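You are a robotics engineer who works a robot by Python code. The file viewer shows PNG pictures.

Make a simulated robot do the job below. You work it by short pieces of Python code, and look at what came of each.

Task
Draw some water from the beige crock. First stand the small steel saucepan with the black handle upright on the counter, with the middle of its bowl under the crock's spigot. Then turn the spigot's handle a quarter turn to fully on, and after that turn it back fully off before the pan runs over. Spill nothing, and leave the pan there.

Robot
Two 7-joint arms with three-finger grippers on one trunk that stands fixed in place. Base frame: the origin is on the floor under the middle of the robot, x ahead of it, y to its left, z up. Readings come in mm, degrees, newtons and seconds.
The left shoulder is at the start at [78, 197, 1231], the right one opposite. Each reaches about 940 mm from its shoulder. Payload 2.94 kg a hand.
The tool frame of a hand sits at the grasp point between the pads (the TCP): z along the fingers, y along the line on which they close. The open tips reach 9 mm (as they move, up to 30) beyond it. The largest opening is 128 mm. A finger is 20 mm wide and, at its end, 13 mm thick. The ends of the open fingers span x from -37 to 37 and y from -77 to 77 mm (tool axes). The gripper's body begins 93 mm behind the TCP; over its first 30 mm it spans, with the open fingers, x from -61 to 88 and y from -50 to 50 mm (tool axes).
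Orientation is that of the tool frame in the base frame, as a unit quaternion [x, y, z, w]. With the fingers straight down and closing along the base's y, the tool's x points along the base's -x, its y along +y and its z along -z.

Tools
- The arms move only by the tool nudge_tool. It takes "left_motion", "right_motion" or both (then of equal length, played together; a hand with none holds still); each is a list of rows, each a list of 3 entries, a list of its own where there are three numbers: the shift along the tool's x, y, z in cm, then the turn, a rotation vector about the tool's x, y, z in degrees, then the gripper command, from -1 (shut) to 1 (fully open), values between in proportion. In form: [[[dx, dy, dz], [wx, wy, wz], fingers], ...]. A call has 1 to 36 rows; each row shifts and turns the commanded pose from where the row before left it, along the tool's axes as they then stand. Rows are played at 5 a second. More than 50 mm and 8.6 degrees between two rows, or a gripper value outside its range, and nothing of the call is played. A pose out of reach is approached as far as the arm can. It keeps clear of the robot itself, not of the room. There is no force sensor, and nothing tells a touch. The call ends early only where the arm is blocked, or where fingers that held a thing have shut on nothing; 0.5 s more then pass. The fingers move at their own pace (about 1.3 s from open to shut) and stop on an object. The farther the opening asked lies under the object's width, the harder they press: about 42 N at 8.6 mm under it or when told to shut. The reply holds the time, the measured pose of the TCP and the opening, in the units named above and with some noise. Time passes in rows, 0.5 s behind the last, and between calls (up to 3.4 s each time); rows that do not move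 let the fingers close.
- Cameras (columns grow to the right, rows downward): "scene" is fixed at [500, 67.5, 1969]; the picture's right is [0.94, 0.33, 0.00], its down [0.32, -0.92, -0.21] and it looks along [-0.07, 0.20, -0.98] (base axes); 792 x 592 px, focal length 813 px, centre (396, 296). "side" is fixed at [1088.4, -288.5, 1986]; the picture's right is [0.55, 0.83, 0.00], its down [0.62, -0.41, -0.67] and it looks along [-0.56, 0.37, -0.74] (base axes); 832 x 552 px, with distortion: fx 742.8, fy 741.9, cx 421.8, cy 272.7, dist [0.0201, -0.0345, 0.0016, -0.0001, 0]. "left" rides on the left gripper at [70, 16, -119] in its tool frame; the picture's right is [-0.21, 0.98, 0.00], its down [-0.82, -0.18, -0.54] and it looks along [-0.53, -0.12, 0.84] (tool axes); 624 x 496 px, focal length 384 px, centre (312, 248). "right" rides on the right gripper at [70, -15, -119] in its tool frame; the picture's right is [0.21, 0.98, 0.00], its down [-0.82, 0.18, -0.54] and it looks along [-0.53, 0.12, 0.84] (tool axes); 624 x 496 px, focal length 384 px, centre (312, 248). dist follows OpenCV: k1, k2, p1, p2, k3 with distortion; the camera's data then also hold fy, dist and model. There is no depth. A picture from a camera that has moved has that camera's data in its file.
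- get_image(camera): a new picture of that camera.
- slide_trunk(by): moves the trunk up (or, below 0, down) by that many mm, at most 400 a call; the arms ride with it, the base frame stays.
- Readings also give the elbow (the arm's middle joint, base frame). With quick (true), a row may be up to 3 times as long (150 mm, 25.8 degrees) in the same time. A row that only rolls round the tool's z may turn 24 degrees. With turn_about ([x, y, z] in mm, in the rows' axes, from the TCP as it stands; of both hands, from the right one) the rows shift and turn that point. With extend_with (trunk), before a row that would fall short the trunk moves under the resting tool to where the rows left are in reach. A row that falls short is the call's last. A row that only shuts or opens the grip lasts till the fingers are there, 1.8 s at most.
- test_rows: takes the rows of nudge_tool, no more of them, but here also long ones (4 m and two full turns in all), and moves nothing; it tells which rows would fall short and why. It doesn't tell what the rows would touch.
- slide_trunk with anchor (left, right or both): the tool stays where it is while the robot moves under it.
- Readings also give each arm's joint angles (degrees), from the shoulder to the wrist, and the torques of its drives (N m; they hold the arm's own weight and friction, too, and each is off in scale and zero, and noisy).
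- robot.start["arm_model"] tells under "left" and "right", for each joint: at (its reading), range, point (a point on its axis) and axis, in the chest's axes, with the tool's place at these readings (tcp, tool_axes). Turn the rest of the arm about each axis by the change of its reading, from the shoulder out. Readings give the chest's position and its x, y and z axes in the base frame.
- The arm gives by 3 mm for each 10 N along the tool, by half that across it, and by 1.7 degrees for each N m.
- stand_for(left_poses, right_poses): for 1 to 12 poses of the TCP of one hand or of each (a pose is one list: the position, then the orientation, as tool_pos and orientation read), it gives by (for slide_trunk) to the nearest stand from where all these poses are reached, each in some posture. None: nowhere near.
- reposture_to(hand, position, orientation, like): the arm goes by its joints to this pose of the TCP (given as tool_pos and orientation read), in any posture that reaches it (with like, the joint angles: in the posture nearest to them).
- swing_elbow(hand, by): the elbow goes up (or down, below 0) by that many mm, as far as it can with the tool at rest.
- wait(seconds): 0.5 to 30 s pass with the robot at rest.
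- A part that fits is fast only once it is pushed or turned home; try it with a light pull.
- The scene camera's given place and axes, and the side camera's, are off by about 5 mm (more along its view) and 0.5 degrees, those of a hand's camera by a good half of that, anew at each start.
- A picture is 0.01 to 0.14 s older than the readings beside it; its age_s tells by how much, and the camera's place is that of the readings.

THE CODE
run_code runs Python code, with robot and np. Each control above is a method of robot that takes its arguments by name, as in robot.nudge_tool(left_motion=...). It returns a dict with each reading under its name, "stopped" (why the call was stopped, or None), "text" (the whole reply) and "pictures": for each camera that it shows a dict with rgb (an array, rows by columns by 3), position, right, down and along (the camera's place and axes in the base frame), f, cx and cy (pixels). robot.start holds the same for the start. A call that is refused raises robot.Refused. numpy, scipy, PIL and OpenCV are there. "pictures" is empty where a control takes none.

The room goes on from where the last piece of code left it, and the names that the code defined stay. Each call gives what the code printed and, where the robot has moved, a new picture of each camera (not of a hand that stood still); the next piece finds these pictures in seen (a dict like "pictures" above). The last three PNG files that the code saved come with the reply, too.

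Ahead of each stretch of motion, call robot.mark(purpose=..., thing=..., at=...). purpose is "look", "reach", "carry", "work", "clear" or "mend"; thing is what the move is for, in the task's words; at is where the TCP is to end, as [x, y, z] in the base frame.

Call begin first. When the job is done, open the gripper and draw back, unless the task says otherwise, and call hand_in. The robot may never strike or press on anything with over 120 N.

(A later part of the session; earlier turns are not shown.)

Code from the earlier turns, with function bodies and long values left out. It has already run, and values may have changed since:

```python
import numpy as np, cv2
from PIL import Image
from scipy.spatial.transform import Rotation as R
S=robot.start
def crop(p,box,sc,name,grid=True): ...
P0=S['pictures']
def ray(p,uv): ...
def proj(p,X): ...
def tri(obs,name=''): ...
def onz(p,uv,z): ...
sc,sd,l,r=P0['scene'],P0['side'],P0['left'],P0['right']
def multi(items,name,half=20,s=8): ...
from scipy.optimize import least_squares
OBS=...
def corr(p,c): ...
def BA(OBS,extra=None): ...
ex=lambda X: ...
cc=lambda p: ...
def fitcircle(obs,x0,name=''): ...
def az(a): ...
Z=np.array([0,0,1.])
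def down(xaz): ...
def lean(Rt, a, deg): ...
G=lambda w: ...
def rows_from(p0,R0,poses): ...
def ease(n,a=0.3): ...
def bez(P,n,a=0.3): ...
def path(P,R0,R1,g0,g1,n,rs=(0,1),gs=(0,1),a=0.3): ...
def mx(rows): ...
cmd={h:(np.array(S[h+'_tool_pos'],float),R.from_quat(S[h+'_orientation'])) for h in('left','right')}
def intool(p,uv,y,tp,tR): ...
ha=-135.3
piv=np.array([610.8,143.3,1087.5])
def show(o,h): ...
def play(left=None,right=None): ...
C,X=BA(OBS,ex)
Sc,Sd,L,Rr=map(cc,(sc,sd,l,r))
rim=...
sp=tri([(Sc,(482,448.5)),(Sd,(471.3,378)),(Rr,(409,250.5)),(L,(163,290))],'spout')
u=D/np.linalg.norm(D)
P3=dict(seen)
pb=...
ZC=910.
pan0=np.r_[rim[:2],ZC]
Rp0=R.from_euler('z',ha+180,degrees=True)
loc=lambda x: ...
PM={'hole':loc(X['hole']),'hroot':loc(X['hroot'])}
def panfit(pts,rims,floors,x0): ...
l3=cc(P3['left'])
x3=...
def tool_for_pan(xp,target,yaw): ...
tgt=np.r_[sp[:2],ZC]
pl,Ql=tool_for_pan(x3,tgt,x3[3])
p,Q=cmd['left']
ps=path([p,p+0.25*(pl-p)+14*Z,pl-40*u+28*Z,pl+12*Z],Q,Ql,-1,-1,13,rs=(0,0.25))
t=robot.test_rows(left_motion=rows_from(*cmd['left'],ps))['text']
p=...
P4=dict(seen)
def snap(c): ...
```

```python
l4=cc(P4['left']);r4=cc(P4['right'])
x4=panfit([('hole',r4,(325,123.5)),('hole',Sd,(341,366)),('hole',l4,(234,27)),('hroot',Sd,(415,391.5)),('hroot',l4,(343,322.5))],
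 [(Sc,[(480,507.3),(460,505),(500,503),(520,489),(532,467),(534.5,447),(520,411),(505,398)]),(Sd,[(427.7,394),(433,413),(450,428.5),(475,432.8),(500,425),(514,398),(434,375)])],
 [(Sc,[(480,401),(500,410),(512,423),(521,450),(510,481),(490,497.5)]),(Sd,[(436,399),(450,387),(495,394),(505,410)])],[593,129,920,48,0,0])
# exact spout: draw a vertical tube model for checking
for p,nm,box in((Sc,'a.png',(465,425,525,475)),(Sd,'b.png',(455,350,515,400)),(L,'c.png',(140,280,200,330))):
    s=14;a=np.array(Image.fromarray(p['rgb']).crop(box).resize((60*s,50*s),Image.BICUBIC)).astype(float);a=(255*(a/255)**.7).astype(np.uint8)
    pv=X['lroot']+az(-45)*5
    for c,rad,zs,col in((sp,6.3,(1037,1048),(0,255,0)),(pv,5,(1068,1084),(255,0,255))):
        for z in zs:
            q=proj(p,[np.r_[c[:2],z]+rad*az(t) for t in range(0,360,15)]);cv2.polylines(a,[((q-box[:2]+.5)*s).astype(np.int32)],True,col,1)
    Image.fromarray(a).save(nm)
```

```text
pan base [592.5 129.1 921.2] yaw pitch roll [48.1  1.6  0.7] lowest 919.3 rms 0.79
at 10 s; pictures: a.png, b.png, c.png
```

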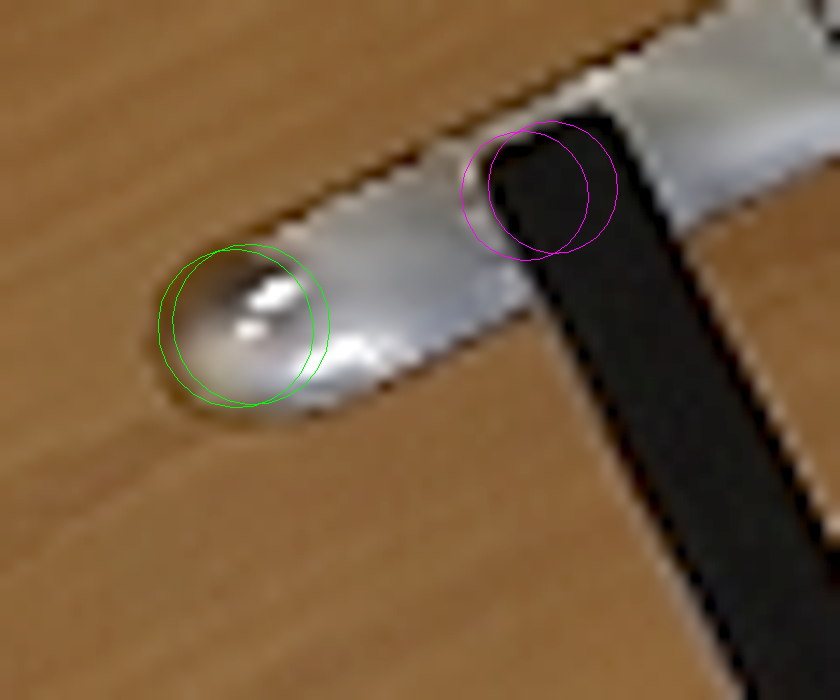

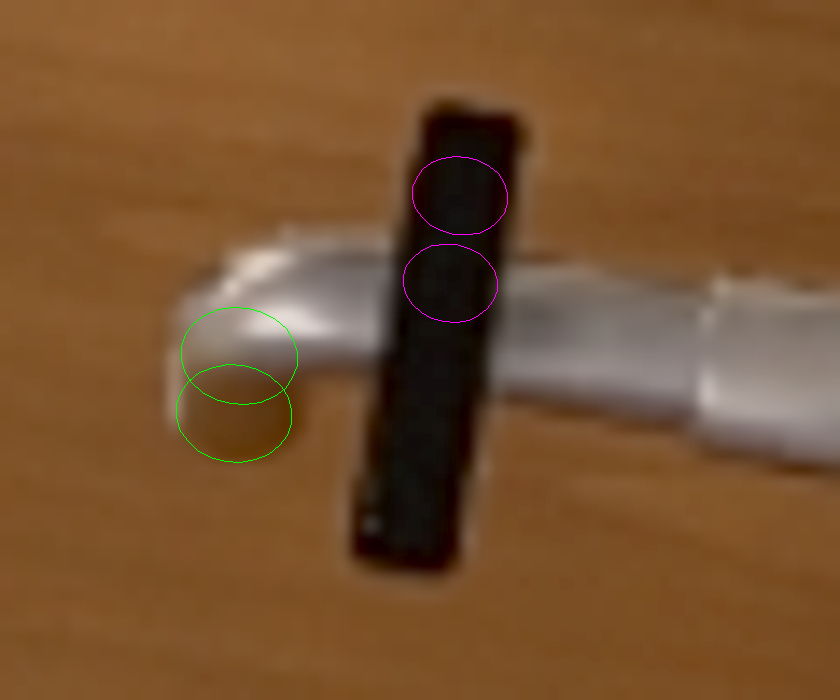

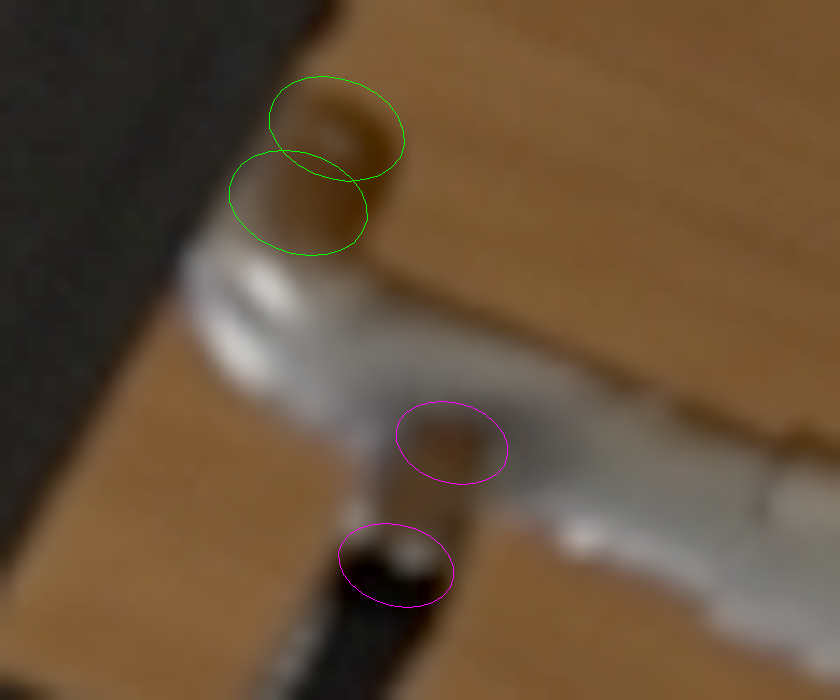

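```python
pl,Ql=tool_for_pan(x4,np.array([593.2,128.6,ZC-0.8]),x4[3]);p,Q=cmd['left'];print(pl-p)
robot.mark(purpose='carry',thing='small steel saucepan with the black handle',at=pl.tolist())
o5=play(left=path([p,pl],Q,Ql,-1,-1,4))
robot.mark(purpose='clear',thing='small steel saucepan with the black handle',at=pl.tolist())
o6=play(left=[(pl,Ql,G(70))])
```

```text
[ -1.42143376  -1.41029097 -15.71042177]
left (np.float64(5.1), np.float64(0.6), 4)
t 11.0 stopped None left [500.2, 25.3, 987.2] w 28.4 j [90.1, 49.5, -56.0, 110.3, 84.4, -98.8, 122.8] tq [21.61, 6.72, 11.18, 1.29, -0.1, -0.06, 0.03] chest [43.4, 0.4, 1240.2]
 err [-0.5 -2.9  1.3] [ 0.77 -0.39  0.06]
left (np.float64(0.0), np.float64(0.0), 1)
t 12.1 stopped None left [501.3, 26.3, 985.1] w 69.9 j [89.4, 49.8, -55.6, 110.6, 84.3, -98.0, 122.5] tq [22.13, 7.29, 11.81, 1.79, 0.18, 0.09, -0.1] chest [43.9, 0.5, 1240.1]
 err [ 0.6 -1.9 -0.8] [-0.19 -0.17  0.08]
at 12 s; pictures: scene, left, side
```

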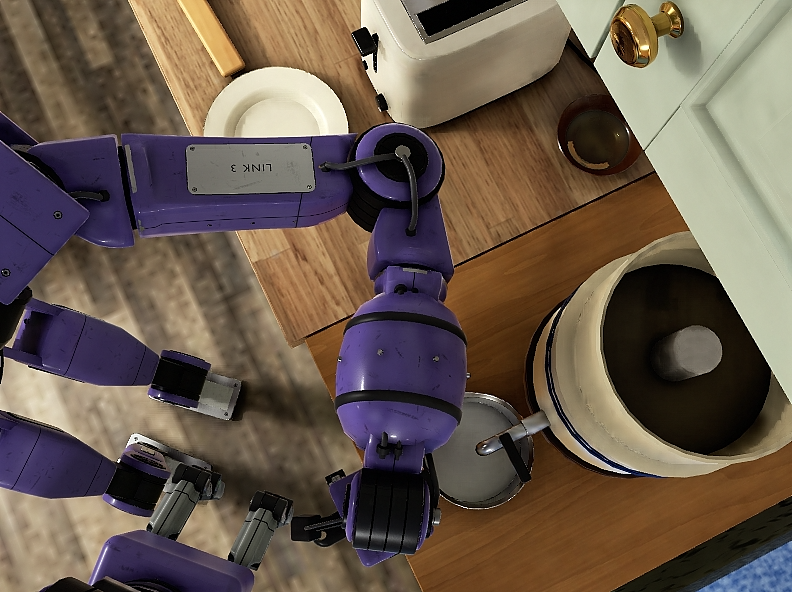

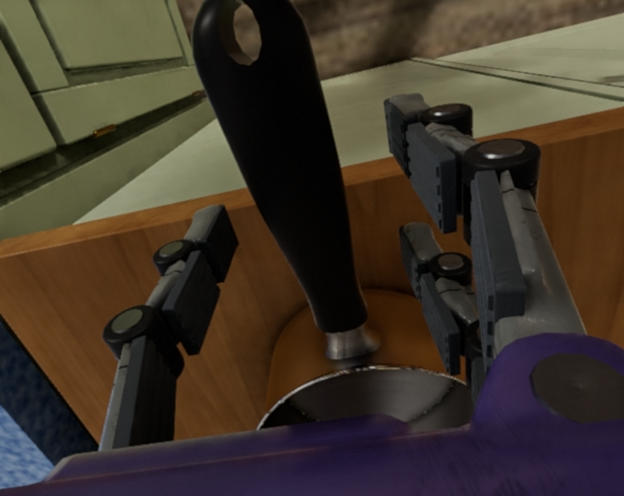

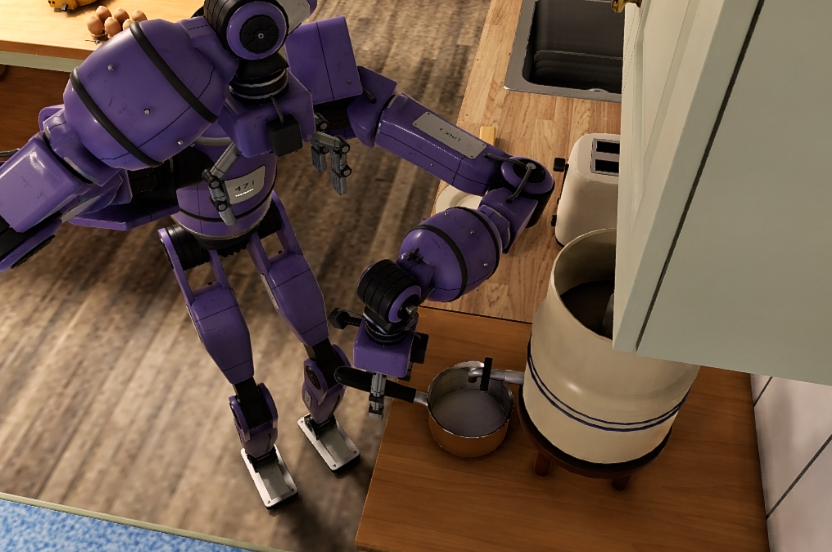

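```python
p,Q=cmd['left']
park=np.array([440,335,1140.]);Qk=lean(down(160),160,20)
ps=path([p,p+[12,12,85],p+[5,40,110],park-[-10,100,30],park],Q,Qk,G(70),1,16,rs=(0.15,1),gs=(0.3,0.9))
t=robot.test_rows(left_motion=rows_from(*cmd['left'],ps))['text'];print(t,mx(rows_from(*cmd['left'],ps)))
CK=np.array([725,260.])
for b,q,g in ps:
    w=b+q.apply([0,0,-238]);print(b.round(),w.round(),round(np.linalg.norm(w[:2]-CK)),round(np.linalg.norm(w-[437,27,1358])))
if t=='every row is in reach' and mx(rows_from(*cmd['left'],ps))[1]<8.6:
    robot.mark(purpose='clear',thing='small steel saucepan with the black handle',at=park.tolist())
    o7=play(left=ps)
```

```text
every row is in reach (np.float64(30.2), np.float64(6.5), 16)
[501.  29. 991.] [ 515.   41. 1228.] 304 152
[ 503.   31. 1005.] [ 516.   44. 1242.] 301 142
[ 505.   38. 1026.] [ 518.   50. 1263.] 295 127
[ 504.   51. 1049.] [ 514.   62. 1287.] 289 111
[ 500.   73. 1069.] [ 501.   81. 1307.] 286 99
[ 494.   99. 1082.] [ 486.  106. 1320.] 284 100
[ 486.  127. 1092.] [ 469.  133. 1330.] 286 114
[ 479.  155. 1100.] [ 453.  161. 1336.] 290 137
[ 471.  184. 1106.] [ 436.  191. 1342.] 297 164
[ 464.  212. 1112.] [ 420.  221. 1346.] 307 196
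[ 457.  241. 1118.] [ 405.  253. 1350.] 321 229
[ 451.  270. 1124.] [ 390.  286. 1354.] 336 263
[ 446.  296. 1130.] [ 378.  316. 1357.] 351 295
[ 442.  317. 1135.] [ 370.  341. 1360.] 364 321
[ 440.  330. 1139.] [ 365.  357. 1363.] 373 338
[ 440.  335. 1140.] [ 364.  363. 1364.] 376 344
left (np.float64(30.2), np.float64(6.5), 16)
t 15.6 stopped None left [441.3, 334.7, 1138.2] w 126.7 j [76.9, 126.3, -46.9, 131.3, 112.4, -60.2, 13.5] tq [6.91, 10.67, 10.39, -4.71, -0.3, 0.51, -0.07] chest [43.7, 0.4, 1240.3]
 err [ 1.3 -0.3 -1.8] [-0.12 -0.22 -0.14]
at 16 s; pictures: scene, left, side
```

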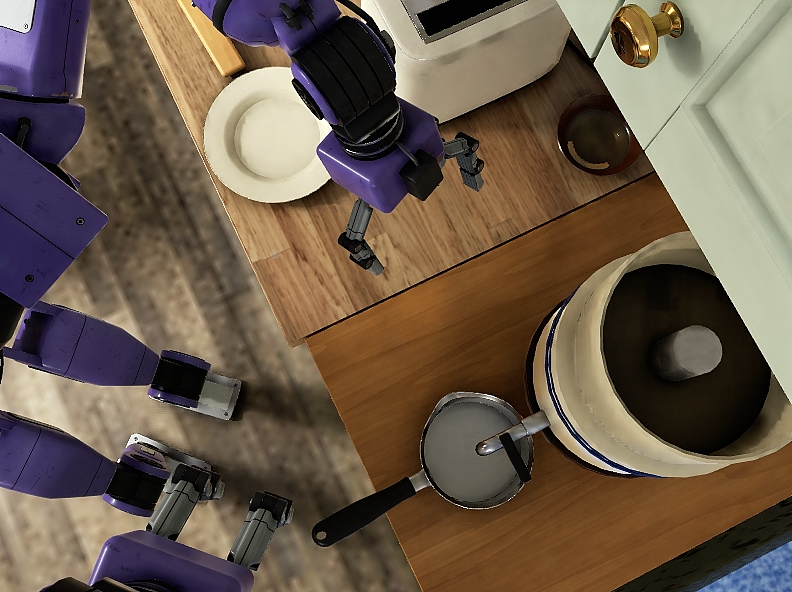

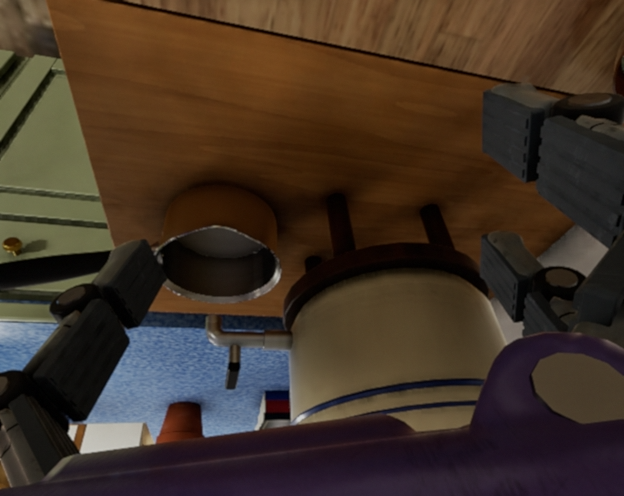

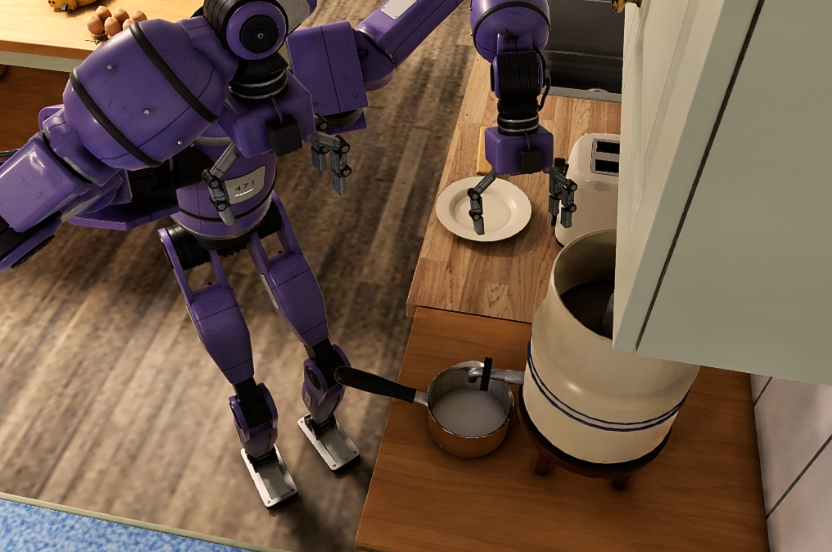

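```python
for k,p in seen.items(): p['name']=k
P7=dict(seen);P7['right']=snap('right')
def gcrop(p,box,s,name,gam=.6):
    q=dict(p);q['rgb']=(255*(p['rgb']/255.)**gam).astype(np.uint8);crop(q,box,s,name)
gcrop(P7['left'],(195,300,305,400),9,'a.png')
gcrop(P7['scene'],(400,375,560,520),6,'b.png',.8)
gcrop(P7['right'],(300,100,480,320),4,'c.png',.8)
l7=cc(P7['left'])
for k in('lroot','ltip','collar'): print(k,proj(l7,X[k]))
print(proj(l7,sp),o7['right_tool_pos'],P7['right']['position'])
```

```text
lroot [234.02667163 369.8597303 ]
ltip [230.39206019 389.34380957]
collar [263.80604231 341.37534122]
[214.30671473 318.87283175] [409.9, -50.7, 1367.5] [ 338.8  -66.6 1487.6]
at 16 s; pictures: a.png, b.png, c.png
```

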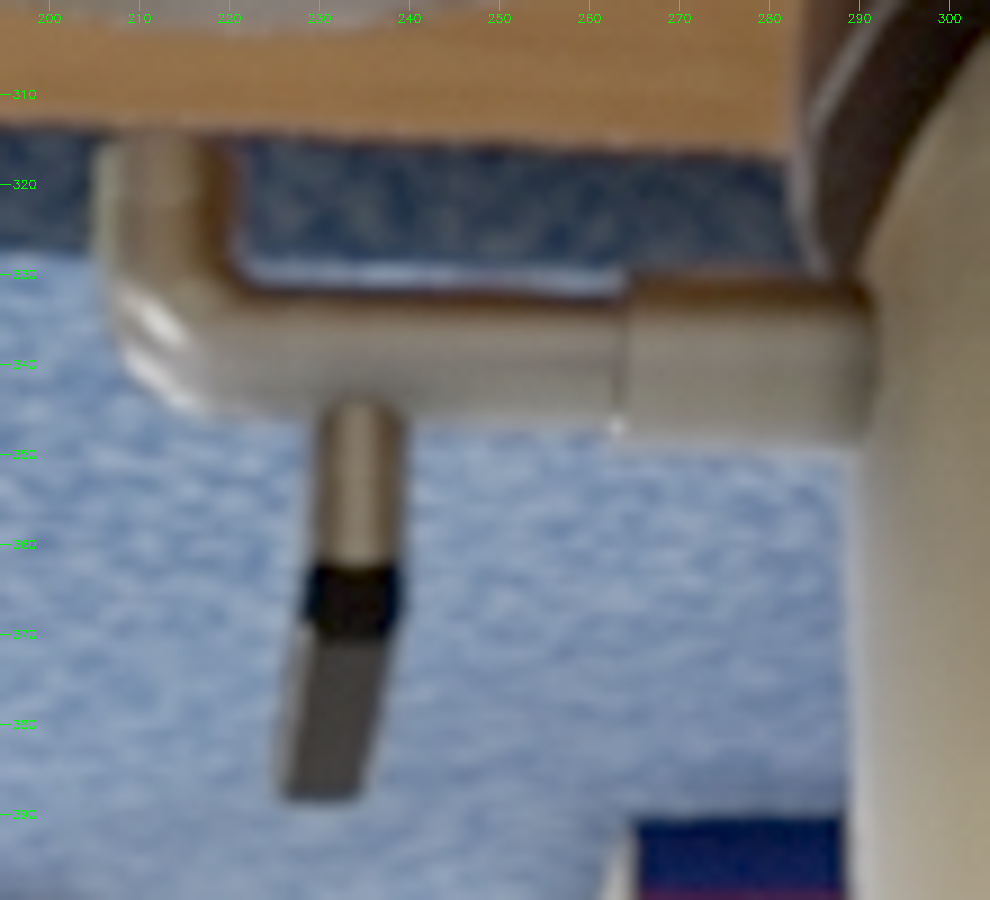

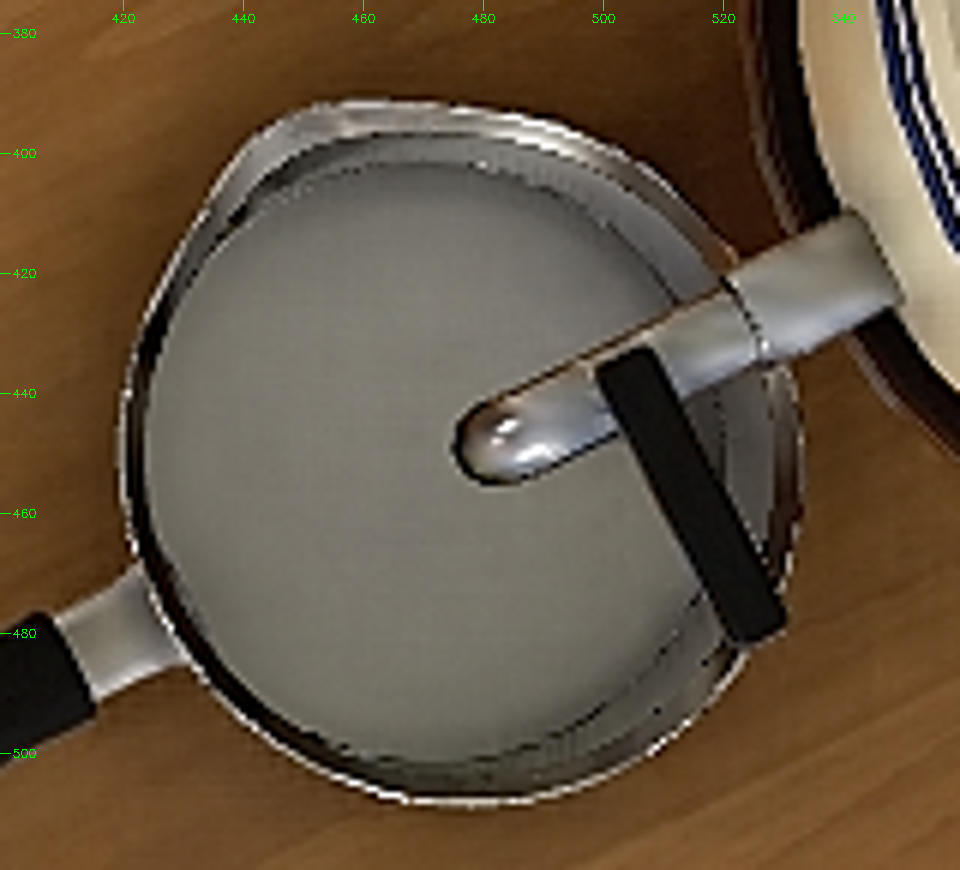

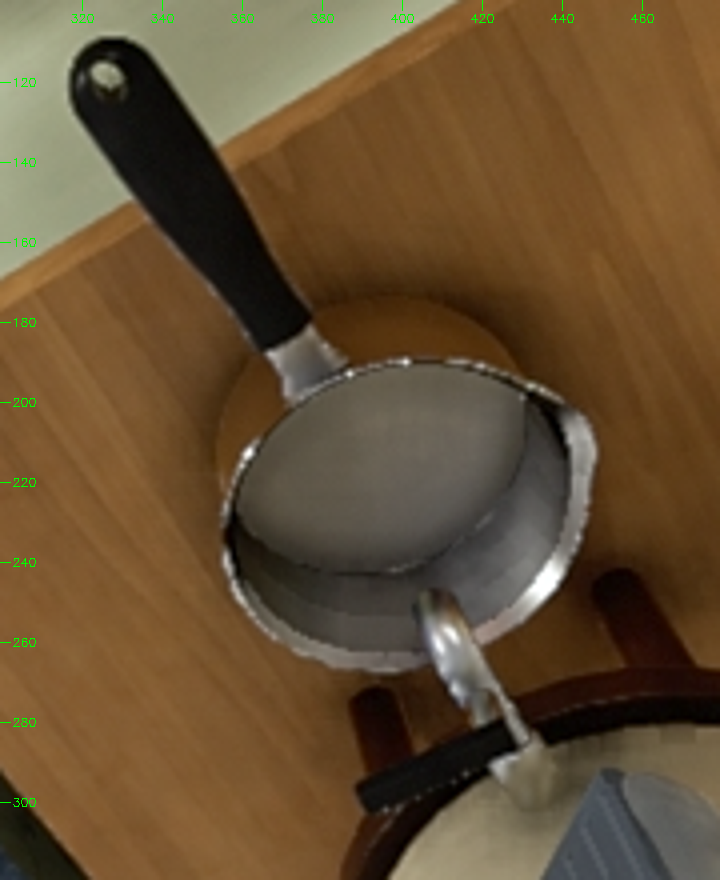

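```python
OBS['lroot'].append((P7['left'],(233.5,370.3)));OBS['ltip'].append((P7['left'],(230,388.7)));OBS['collar'].append((P7['left'],(263.5,339.3)))
C,X=BA(OBS,ex);Sc,Sd,L,Rr=map(cc,(sc,sd,l,r));l7=cc(P7['left']);r7=cc(P7['right'])
sp=tri([(Sc,(481.5,448.5)),(Sd,(471.3,379)),(r7,(408,250.5)),(L,(163,289)),(l7,(213,316.5))],'spout')
fitcircle([(Sc,[(419,447),(424,475),(445,498),(478,508.7),(510,499),(527,477),(533.5,452),(522,417),(505,401)]),(r7,[(354.5,235),(363,210),(385,192.5),(405,189.3),(362,255),(395,267.5),(430,253),(443,237)]),(Sd,[(427.5,398),(471,436.3),(513.5,402)])],[593,128,983,68],'rim now')
def box(x,y,z,n=6): return np.array(np.meshgrid(np.linspace(*x,n),np.linspace(*y,n),np.linspace(*z,n))).reshape(3,-1).T
def hand(w,tip=29):
    H={}
    for nm,x,s in(('thumb',(-10,10),-1),('A',(17,37),1),('B',(-37,-17),1)):
        H[nm]=box(x,(s*w/2,s*(w/2+13)),(0,tip),9)
        H[nm+'k']=box((x[0]-3,x[1]+3),(s*w/2,s*max(w/2+28,40)),(-93,0))
    H['body']=box((-44,44),(-50,50),(-165,-93));H['bb']=box((-62,-42),(-25,25),(-165,-100));H['cam']=box((50,95),(-35,5),(-155,-105))
    H['wrist']=box((-50,50),(-50,50),(-290,-165));return H
def clear(p,Q,w):
    out={}
    for k,v in hand(w).items():
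        W=p+Q.apply(v);rad=np.interp(W[:,2],[1040,1143,1215,1260,1303],[109,112,118,101,100])
        d=np.hypot(np.maximum(np.linalg.norm(W[:,:2]-CK,axis=1)-rad,-0),np.maximum(W[:,2]-1303,0));out['crock-'+k]=d.min()
        if k in('thumb','A','B'):
            s=np.clip((W-piv)@az(45),-19,55);c=np.r_[piv[:2],1061]+s[:,None]*az(45);out['pipe-'+k]=(np.linalg.norm(W-c,axis=1)-np.where(s>27,9,7)).min()
    return out
la=np.degrees(np.arctan2(*(X['ltip']-X['lroot'])[1::-1]));piv=X['lroot']+az(la)*4.5-4*Z;print(la,piv)
def grip(a,b,s=22.5,z0=16):
    Q=R.from_rotvec(az(la)*np.radians(a))*lean(down(la+180),la,b);return piv+az(la)*s-Q.apply([0,0,z0]),Q
def turn(p,Q,t):
    T=R.from_euler('z',-t,degrees=True);return piv+T.apply(p-piv),T*Q
for a,b in((0,18),(10,18),(15,12),(15,18),(20,15),(20,20)):
    p,Q=grip(a,b);cl=[clear(*turn(p,Q,t),12) for t in range(0,96,5)]+[clear(p-Q.apply([0,0,d]),Q,32) for d in(0,20,40,60)]
    m={k:min(c[k] for c in cl) for k in cl[0]};print(a,b,Q.apply(-Z).round(2),{k:round(v) for k,v in m.items() if v<35})
```

```text
scene [ 4.26 -1.5  -4.01  0.02  0.47  0.01]
side [-2.59 -3.43  5.42  0.    0.02  0.  ]
left [ 0.29 -0.91  0.77  0.29 -0.13  0.24]
right [-0.27 -1.33  0.21  0.01  0.15 -0.42]
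ltip [ 643.7  109.4 1091.6] [1.  1.4 1.9] [[0.3, -0.2], [-0.3, -0.2], [-0.5, 0.3], [0.0, -0.5], [0.1, 0.2]]
lroot [ 605.5  147.6 1091.8] [0.9 1.3 1.9] [[0.0, 0.0], [-0.1, -0.1], [0.2, -0.7], [0.0, 1.0], [0.1, -0.7]]
c1 [341.6 195.5 908.3] [0.9 1.3 2.4] [[-0.1, 0.2], [0.4, 0.3], [-0.3, 0.8], [-0.9, -1.3], [0.7, 0.8]]
c2 [ 663.5 -125.9  907.9] [1.7 2.1 2.5] [[-0.1, -0.2], [-0.1, 0.4]]
hole [ 288.4  218.4 1008.6] [1.  1.3 2.4] [[0.2, -0.4], [-0.8, 0.1], [-0.1, 0.6], [0.5, -0.7]]
hroot [373.3 302.1 970.5] [0.9 1.2 2.4] [[-0.2, 0.1], [0.5, 0.1], [0.8, -1.5], [0.9, 1.4], [-1.9, -0.5]]
collar [ 628.9  163.8 1059.7] [1.  1.3 1.9] [[-0.1, 0.2], [0.3, 0.0], [0.1, -0.8], [0.1, 0.7]]
cost 48.809079287990215
spout [ 593.8  128.4 1036.1] [[-0.1, -0.0], [-0.3, 0.1], [0.1, -0.4], [0.0, 0.1], [0.8, 0.3]]
rim now [594.  127.9 981.5  68.3] rms 1.26
-44.993192818642804 [ 608.67631435  144.42859355 1087.79501667]
0 18 [ 0.22 -0.22  0.95] {'pipe-thumb': 7, 'crock-A': 21, 'pipe-A': 11, 'crock-Ak': 4, 'crock-B': 29, 'pipe-B': 12, 'crock-Bk': 16, 'crock-body': 0, 'crock-cam': 21, 'crock-wrist': 17}
10 18 [ 0.1  -0.34  0.94] {'pipe-thumb': 5, 'crock-A': 24, 'pipe-A': 14, 'crock-Ak': 13, 'crock-B': 27, 'pipe-B': 13, 'crock-Bk': 18, 'crock-body': 18, 'crock-cam': 21}
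15 12 [-0.03 -0.33  0.94] {'pipe-thumb': 4, 'crock-A': 23, 'pipe-A': 13, 'crock-Ak': 15, 'crock-B': 26, 'pipe-B': 16, 'crock-Bk': 20, 'crock-body': 28, 'crock-cam': 4}
15 18 [ 0.04 -0.39  0.92] {'pipe-thumb': 4, 'crock-A': 24, 'pipe-A': 15, 'crock-Ak': 16, 'crock-B': 26, 'pipe-B': 14, 'crock-Bk': 20, 'crock-body': 29, 'crock-cam': 21}
20 15 [-0.05 -0.42  0.91] {'pipe-thumb': 2, 'crock-A': 23, 'pipe-A': 14, 'crock-Ak': 18, 'crock-B': 25, 'pipe-B': 16, 'crock-Bk': 22, 'crock-cam': 14}
20 20 [ 0.01 -0.47  0.88] {'pipe-thumb': 3, 'crock-A': 24, 'pipe-A': 16, 'crock-Ak': 19, 'crock-B': 25, 'pipe-B': 15, 'crock-Bk': 21, 'crock-cam': 28}
at 16 s; pictures: none, as the robot has not moved
```

```python
pg,Qg=grip(11,18,z0=17.5);zt=Qg.apply(Z);pre=pg-50*zt
p,Q=cmd['right']
ps=path([p,pre-130*zt+25*az(-135),pre],Q,Qg,1,G(34),14,rs=(0,.85),gs=(0,.7))
print([round(min(clear(b,q,(g+1)*64).values())) for b,q,g in ps])
full=ps+[(pg,Qg,G(34))]+[(*turn(pg,Qg,t),G(34)) for t in list(range(8,97,8))+[64,32,-3]]
t=robot.test_rows(right_motion=rows_from(*cmd['right'],full))['text'];print(t)
if t=='every row is in reach':
    robot.mark(purpose='reach',thing="spigot's handle",at=pg.tolist())
    o8=play(right=ps)
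```

```text
[254, 238, 215, 190, 167, 148, 131, 117, 94, 68, 40, 28, 22, 20]
every row is in reach
right (np.float64(32.9), np.float64(5.1), 14)
t 18.9 stopped None right [632.1, 102.5, 1153.2] w 33.9 j [124.7, 40.4, -80.2, 69.0, -60.3, 80.3, -81.6] tq [23.56, 7.91, 14.17, -3.28, 0.5, -0.77, -0.04] chest [44.6, 0.1, 1240.6]
 err [ 1.4 -2.6  2.4] [-0.26  0.23  0.24]
at 19 s; pictures: scene, right, side
```

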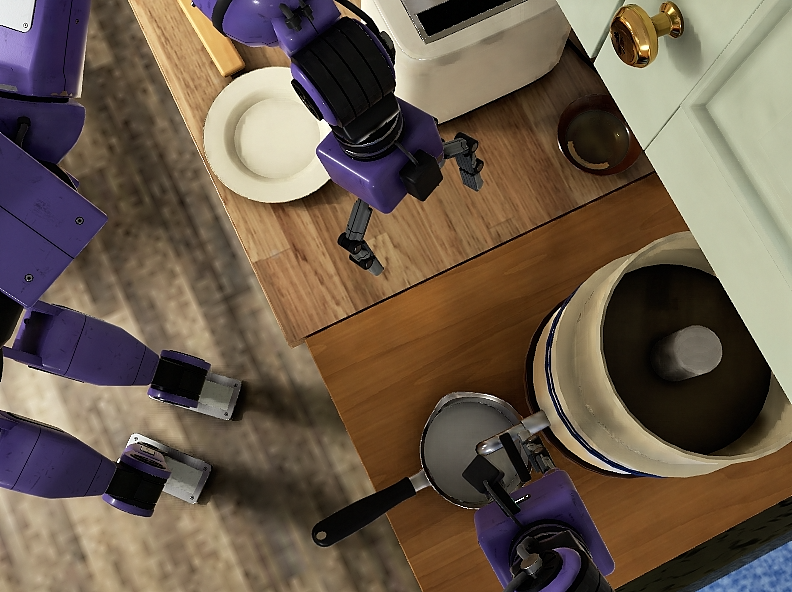

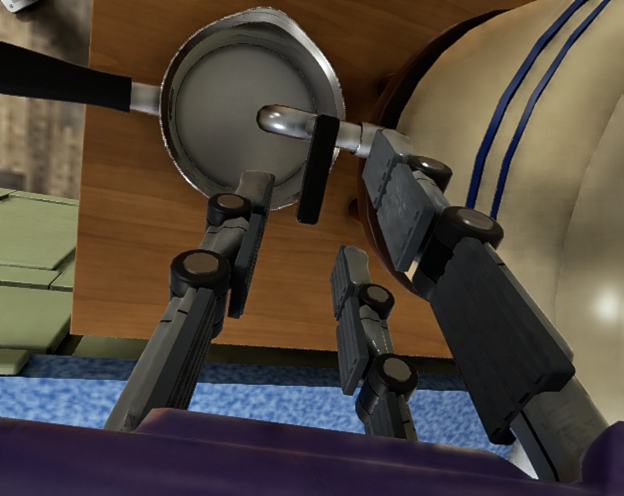

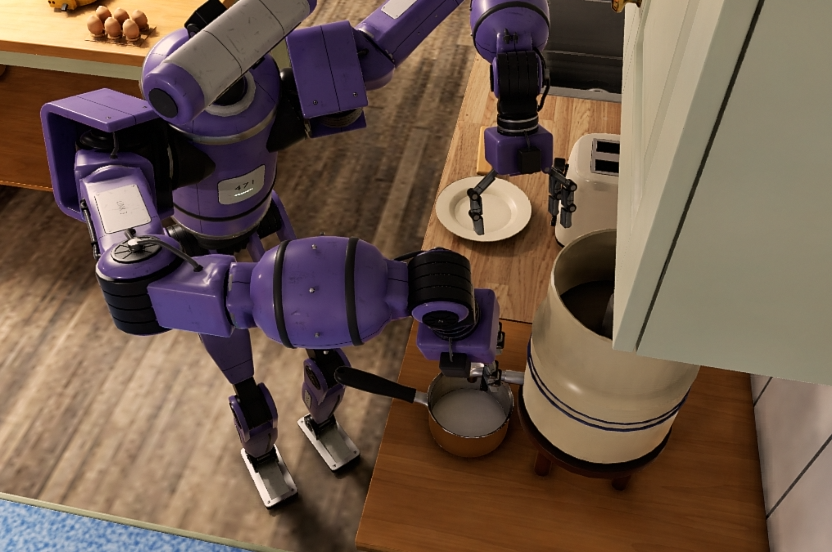

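```python
for k,p in seen.items(): p['name']=k
P8=dict(seen);P8['left']=snap('left');r8=P8['right']
def toolpose(p,h='right'):
    p0=P0[h];Q0=R.from_quat([0,1,0,0]);sg=1 if h=='right' else -1
    M=np.stack([p['right'],p['down'],p['along']],1);M0=np.stack([p0['right'],p0['down'],p0['along']],1)
    Q=R.from_matrix(M@M0.T)*Q0
    return p['position']-Q.apply([70,-15.4*sg,-119]),Q
tp,tQ=toolpose(r8);print(tp,cmd['right'][0],np.degrees((tQ*Qg.inv()).as_rotvec()).round(2),toolpose(P0['right'])[0])
for k in('lroot','ltip','collar','c2'): print(k,proj(cc(r8),X[k]),proj(r8,X[k]))
gcrop(r8,(230,90,430,310),5,'a.png')
gcrop(P8['left'],(185,300,315,430),7,'b.png')
gcrop(P8['scene'],(455,400,585,520),7,'c.png')
```

```text
[ 631.67061248  105.1292329  1152.81697937] [ 630.67866253  105.11049725 1150.81186441] [-0.31  0.06  0.37] [ 408.8  -51.  1368.5]
lroot [324.94369708 114.91051862] [324.43122356 112.15872307]
ltip [301.5691473  221.61552099] [301.8940343  219.10874472]
collar [352.32048633 136.89641083] [352.0514688  134.35559021]
c2 [ 68.26051886 333.04874406] [ 70.18562822 333.17691323]
at 19 s; pictures: a.png, b.png, c.png
```

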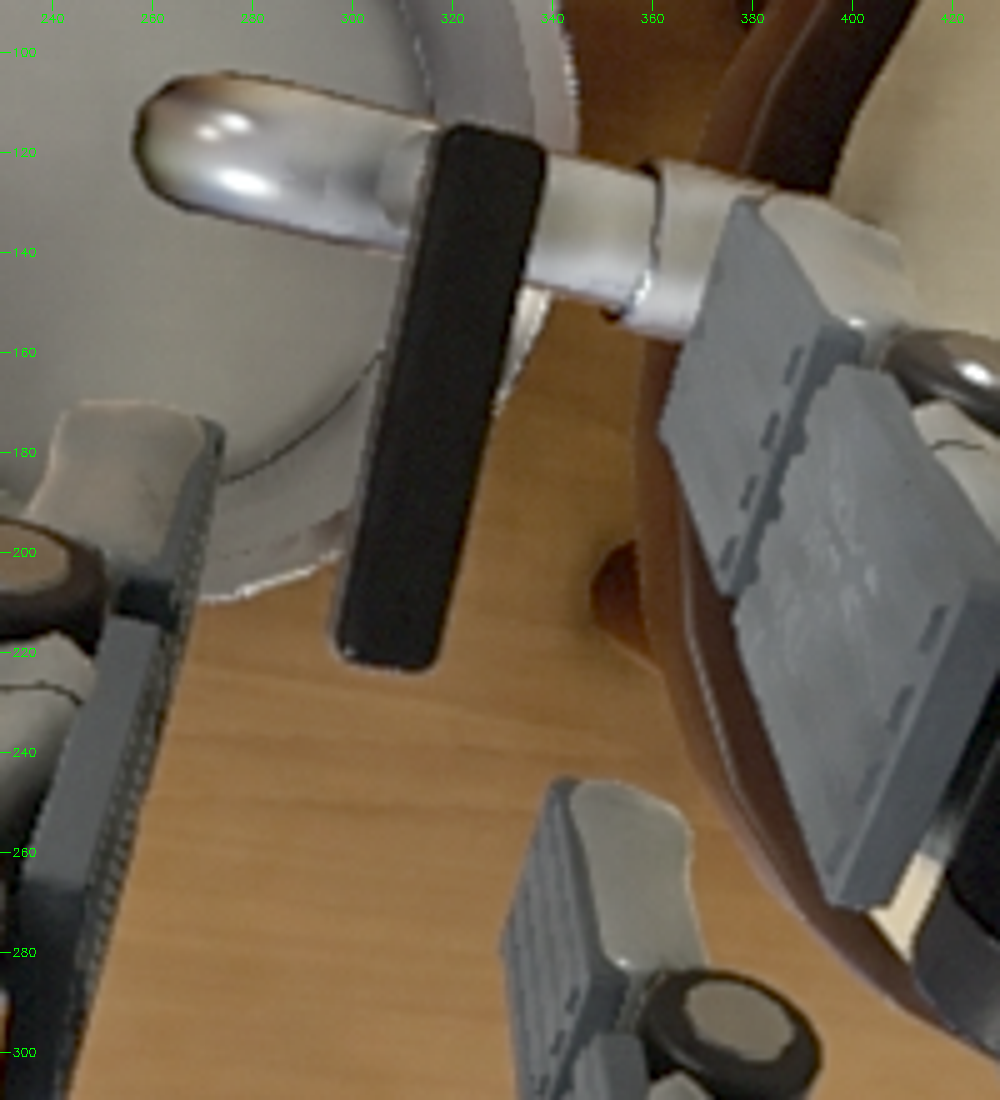

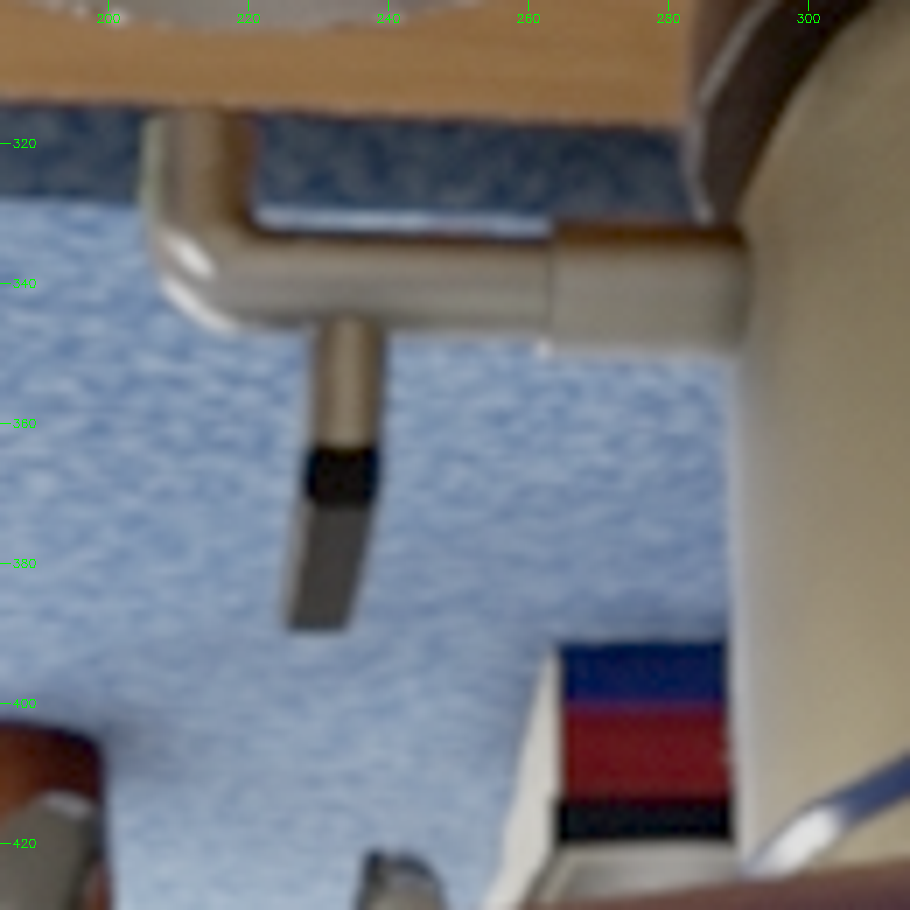

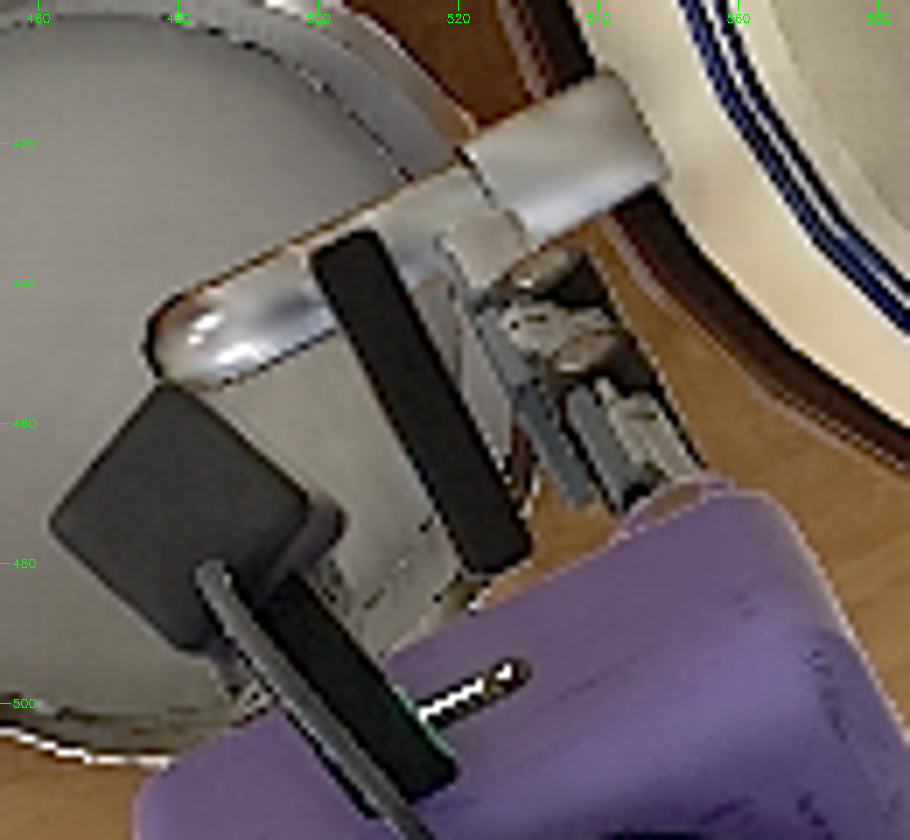

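```python
OBS['lroot'].append((r8,(328.8,116)));OBS['ltip'].append((r8,(306.8,223)));OBS['c2'].append((r8,(70,334)));OBS['collar'].append((r8,(355,137.5)))
OBS['fA']=[(r8,(369,153))];OBS['fB']=[(r8,(334.7,262.5))];OBS['fT']=[(r8,(271.5,195))]
def ex2(X):
    T={k:tQ.inv().apply(X[k]-tp) for k in('fA','fB','fT')}
    return ex(X)+list((T['fA'][:2]-[27,17])/.6)+list((T['fB'][:2]-[-27,17])/.6)+list((T['fT'][:2]-[0,-17])/.6)+[(T['fA'][2]-T['fB'][2])/.3,(T['fA'][2]-T['fT'][2])/.5,(T['fA'][2]-28.5)/1.5]
C,X=BA(OBS,ex2);Sc,Sd,L,Rr=map(cc,(sc,sd,l,r))
for k in('fA','fB','fT','lroot','ltip'): print(k,tQ.inv().apply(X[k]-tp).round(1))
print(proj(cc(P8['left']),tp+tQ.apply([17.5,17,28.5])),proj(Sc,tp+tQ.apply([36.5,17,28.5])))
c8=cc(r8)
print('width',np.linalg.norm(onz(c8,(308,165),1091.5)-onz(c8,(329,169),1091.5)))
a=(onz(c8,(300,110),1060)+onz(c8,(295,136.3),1060))/2;b=(onz(c8,(350,122.3),1060)+onz(c8,(344,148.7),1060))/2
print('pipe axis pts',a,b,'s from root',(a-X['lroot'])@az(-45),(b-X['lroot'])@az(-45),(X['collar']-X['lroot'])@az(-45))
```

```text
scene [ 4.86 -1.7  -6.86  0.06  0.48 -0.05]
side [-1.62 -3.6   2.02  0.03  0.01 -0.03]
left [ 0.7   0.17 -0.17  0.32 -0.05  0.16]
right [-0.84 -1.34 -1.08 -0.12  0.22 -0.37]
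ltip [ 644.9  110.2 1092.7] [0.7 0.7 1.5] [[0.4, -0.2], [-0.2, -0.2], [-0.4, 0.5], [-0.1, -0.3], [0.4, 0.1], [-1.7, -0.6]]
lroot [ 606.5  148.4 1092.8] [0.6 0.7 1.5] [[0.0, 0.1], [-0.1, -0.1], [0.2, -0.5], [-0.2, 1.1], [0.4, -0.8], [-0.5, -0.2]]
c1 [342.  196.2 909.2] [0.9 0.9 2. ] [[-0.1, 0.2], [0.4, 0.2], [-0.3, 0.7], [-0.9, -1.5], [0.3, 1.0]]
c2 [ 664.9 -125.8  908.9] [1.1 1.3 2. ] [[-0.2, -0.1], [-0.3, 0.7], [0.1, -0.4]]
hole [ 288.6  219.1 1009.4] [0.9 1.  2.1] [[0.2, -0.4], [-0.8, 0.2], [-0.1, 0.6], [0.4, -0.6]]
hroot [373.6 302.9 971.5] [0.8 0.9 2. ] [[-0.2, 0.1], [0.5, 0.0], [0.8, -1.6], [1.1, 1.2], [-2.3, -0.3]]
collar [ 629.9  164.6 1060.7] [0.7 0.7 1.6] [[-0.2, 0.2], [0.3, 0.0], [-0.0, -0.7], [0.4, 0.6], [-0.0, -0.1]]
fA [ 621.2  143.8 1137. ] [0.5 0.7 1.1] [[0.4, 0.1]]
fB [ 660.1  109.8 1120.7] [0.5 0.6 1.2] [[0.4, -0.2]]
fT [ 616.8  103.  1122.5] [0.5 0.6 1.3] [[1.2, 0.9]]
cost 56.037058174601846
fA [27.  16.9 29. ]
fB [-27.1  16.9  29. ]
fT [  0.2 -17.4  29. ]
lroot [27.2  1.7 73.2]
ltip [-24.4   1.5  56.8]
[236.79357566 424.48320431] [517.33972162 432.54729601]
width 11.312520017601226
pipe axis pts [ 604.88674406  139.58505911 1060.        ] [ 626.50855909  161.11226694 1060.        ] s from root 5.062004988377424 5.128902376322685 5.065878198586891
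at 19 s; pictures: none, as the robot has not moved
```

```python
la=-45.0
piv=X['lroot']+az(la)*5.1-4*Z-(tp-cmd['right'][0]);print(piv)
pg,Qg=grip(11,18,s=22.0,z0=17.5)
p,Q=cmd['right'];print(Q.inv().apply(pg-p))
robot.mark(purpose='reach',thing="spigot's handle",at=pg.tolist())
GL=G(5.5)
o9=play(right=path([p,pg],Q,Qg,G(34),G(28),5)+[(pg,Qg,GL)])
gcrop(snap('left'),(175,300,315,430),7,'b.png')
```

```text
[ 609.11060774  144.72840404 1086.82683722]
[ 0.06128747  0.32160783 51.12270265]
right (np.float64(13.1), np.float64(0.0), 6)
t 20.9 stopped None right [626.5, 125.2, 1104.3] w 13.6 j [121.5, 38.3, -81.4, 71.5, -63.3, 75.0, -79.2] tq [22.29, 8.72, 12.32, 0.1, 1.09, 2.27, -0.17] chest [45.8, 1.6, 1241.9]
 err [0.3 2.1 1.1] [ 0.   -0.14 -0.46]
at 21 s; pictures: scene, right, side, b.png
```

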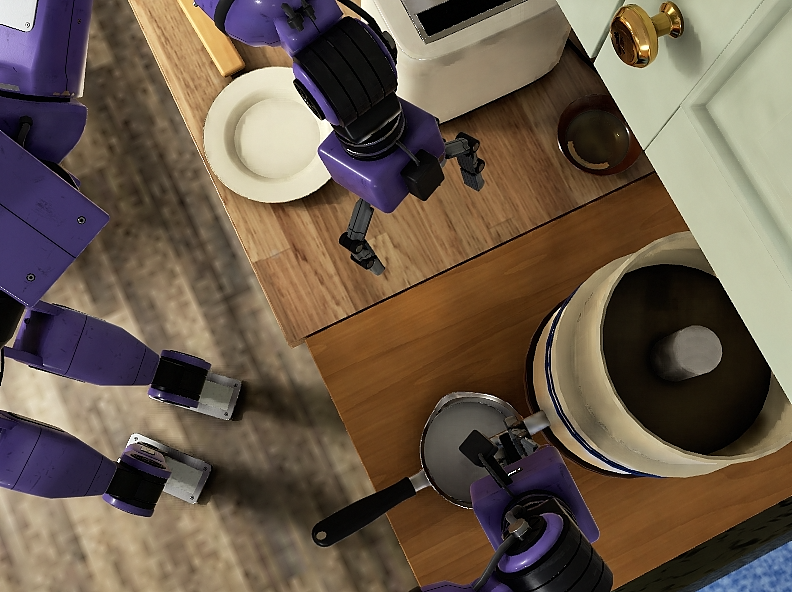

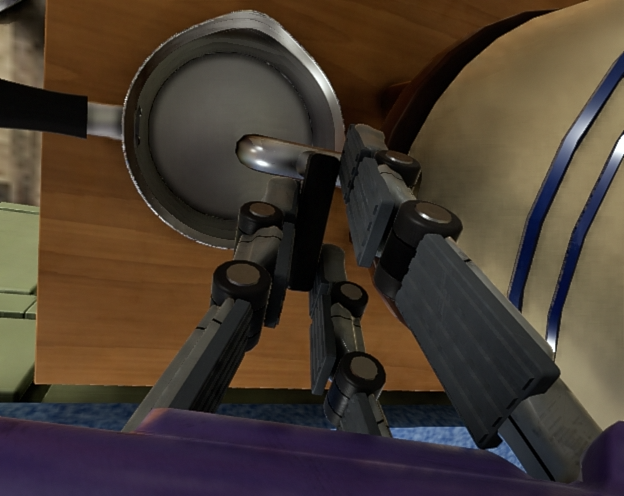

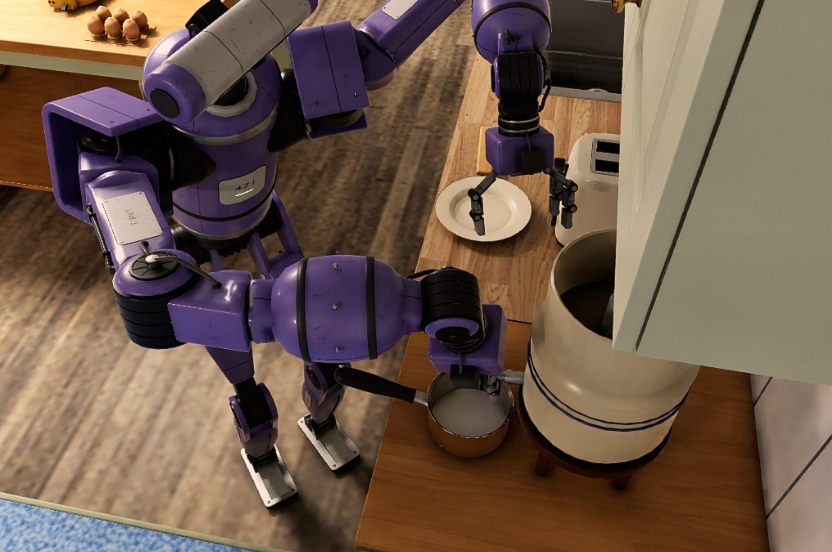

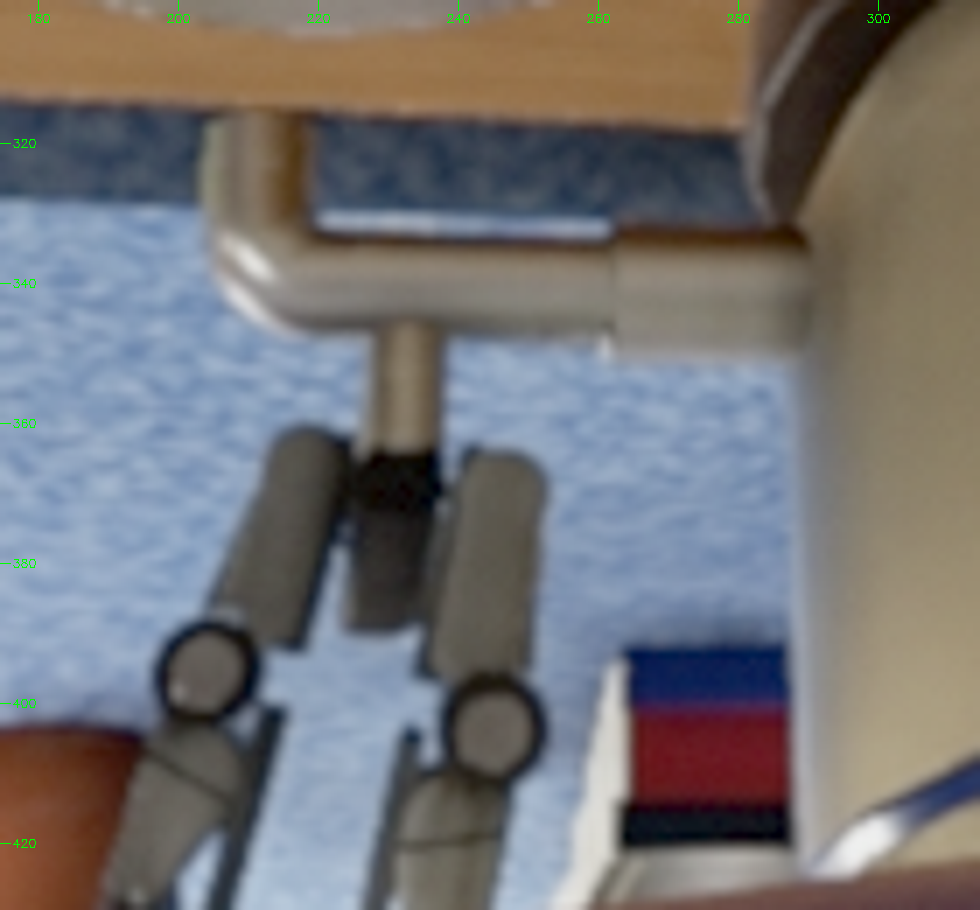

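```python
for k,p in seen.items(): p['name']=k
P9=dict(seen);r9=P9['right'];P9['left']=snap('left')
tp9,tQ9=toolpose(r9);print(tp9,cmd['right'][0],np.degrees((tQ9*Qg.inv()).as_rotvec()).round(2))
for k in('lroot','ltip'): print(k,proj(cc(r9),X[k]),tQ9.inv().apply(X[k]-tp9),proj(cc(P9['left']),X[k]))
print(P9['left']['position'],P8['left']['position'],P7['left']['position'])
AM=S['arm_model']['right']
def fk(o,h='right'):
    AM=S['arm_model'][h];q=np.array(o[h+'_joint angles'])-AM['at'];Q=R.identity();t=np.zeros(3);pts=[];ax=[]
    for i in range(7):
        p=Q.apply(AM['point'][i])+t;a=Q.apply(AM['axis'][i]);pts.append(p);ax.append(a)
        D=R.from_rotvec(a*np.radians(q[i]));Q=D*Q;t=D.apply(t-p)+p
    M=np.array(o['chest axes']).T;c=np.array(o['chest position'])
    return c+M@(Q.apply(AM['tcp'])+t),np.array(pts)@M.T+c,np.array(ax)@M.T
e,pts,ax=fk(o9);print(e,fk(o8)[0])
J=np.cross(ax,e+Qg.apply([0,0,17])-pts)/1000
d=np.array(o9['right_joint torques'])-o8['right_joint torques'];print(d,J.round(2))
w=np.array([1,1,1,1,4,4,4]);F=np.linalg.lstsq(J*w[:,None],d*w,rcond=None)[0];print('force by hand',F,Qg.inv().apply(F),(d-J@F).round(2))
gcrop(snap('right'),(225,110,405,330),5,'a.png',.5)
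```

```text
[ 625.98147445  125.18938652 1104.93435247] [ 626.24526874  123.10258624 1103.16453849] [-0.21 -0.18 -0.28]
lroot [327.90222459 155.76772626] [24.97505357  0.13318563 20.95087963] [229.26458686 371.53650758]
ltip [299.82745432 288.0487472 ] [-26.66511862   0.50275755   4.6919616 ] [226.04326702 390.74912709]
[ 345.8  387.1 1224.3] [ 344.7  384.8 1226.1] [ 345.   383.7 1225.2]
[ 627.64638561  125.96764828 1103.61002757] [ 632.78374028  103.60080643 1151.90851721]
[-1.27  0.81 -1.85  3.38  0.59  3.04 -0.13] [[ 0.07  0.17  0.57]
 [ 0.35 -0.49  0.18]
 [-0.03  0.26  0.41]
 [-0.38  0.13 -0.08]
 [-0.2   0.12  0.06]
 [-0.14 -0.2  -0.06]
 [ 0.    0.    0.  ]]
force by hand [-8.90237564 -8.72672867  0.32486097] [  0.95168091 -12.17464354  -2.52704928] [ 0.65 -0.4   0.06  1.18 -0.19  0.03 -0.13]
at 21 s; pictures: a.png
```

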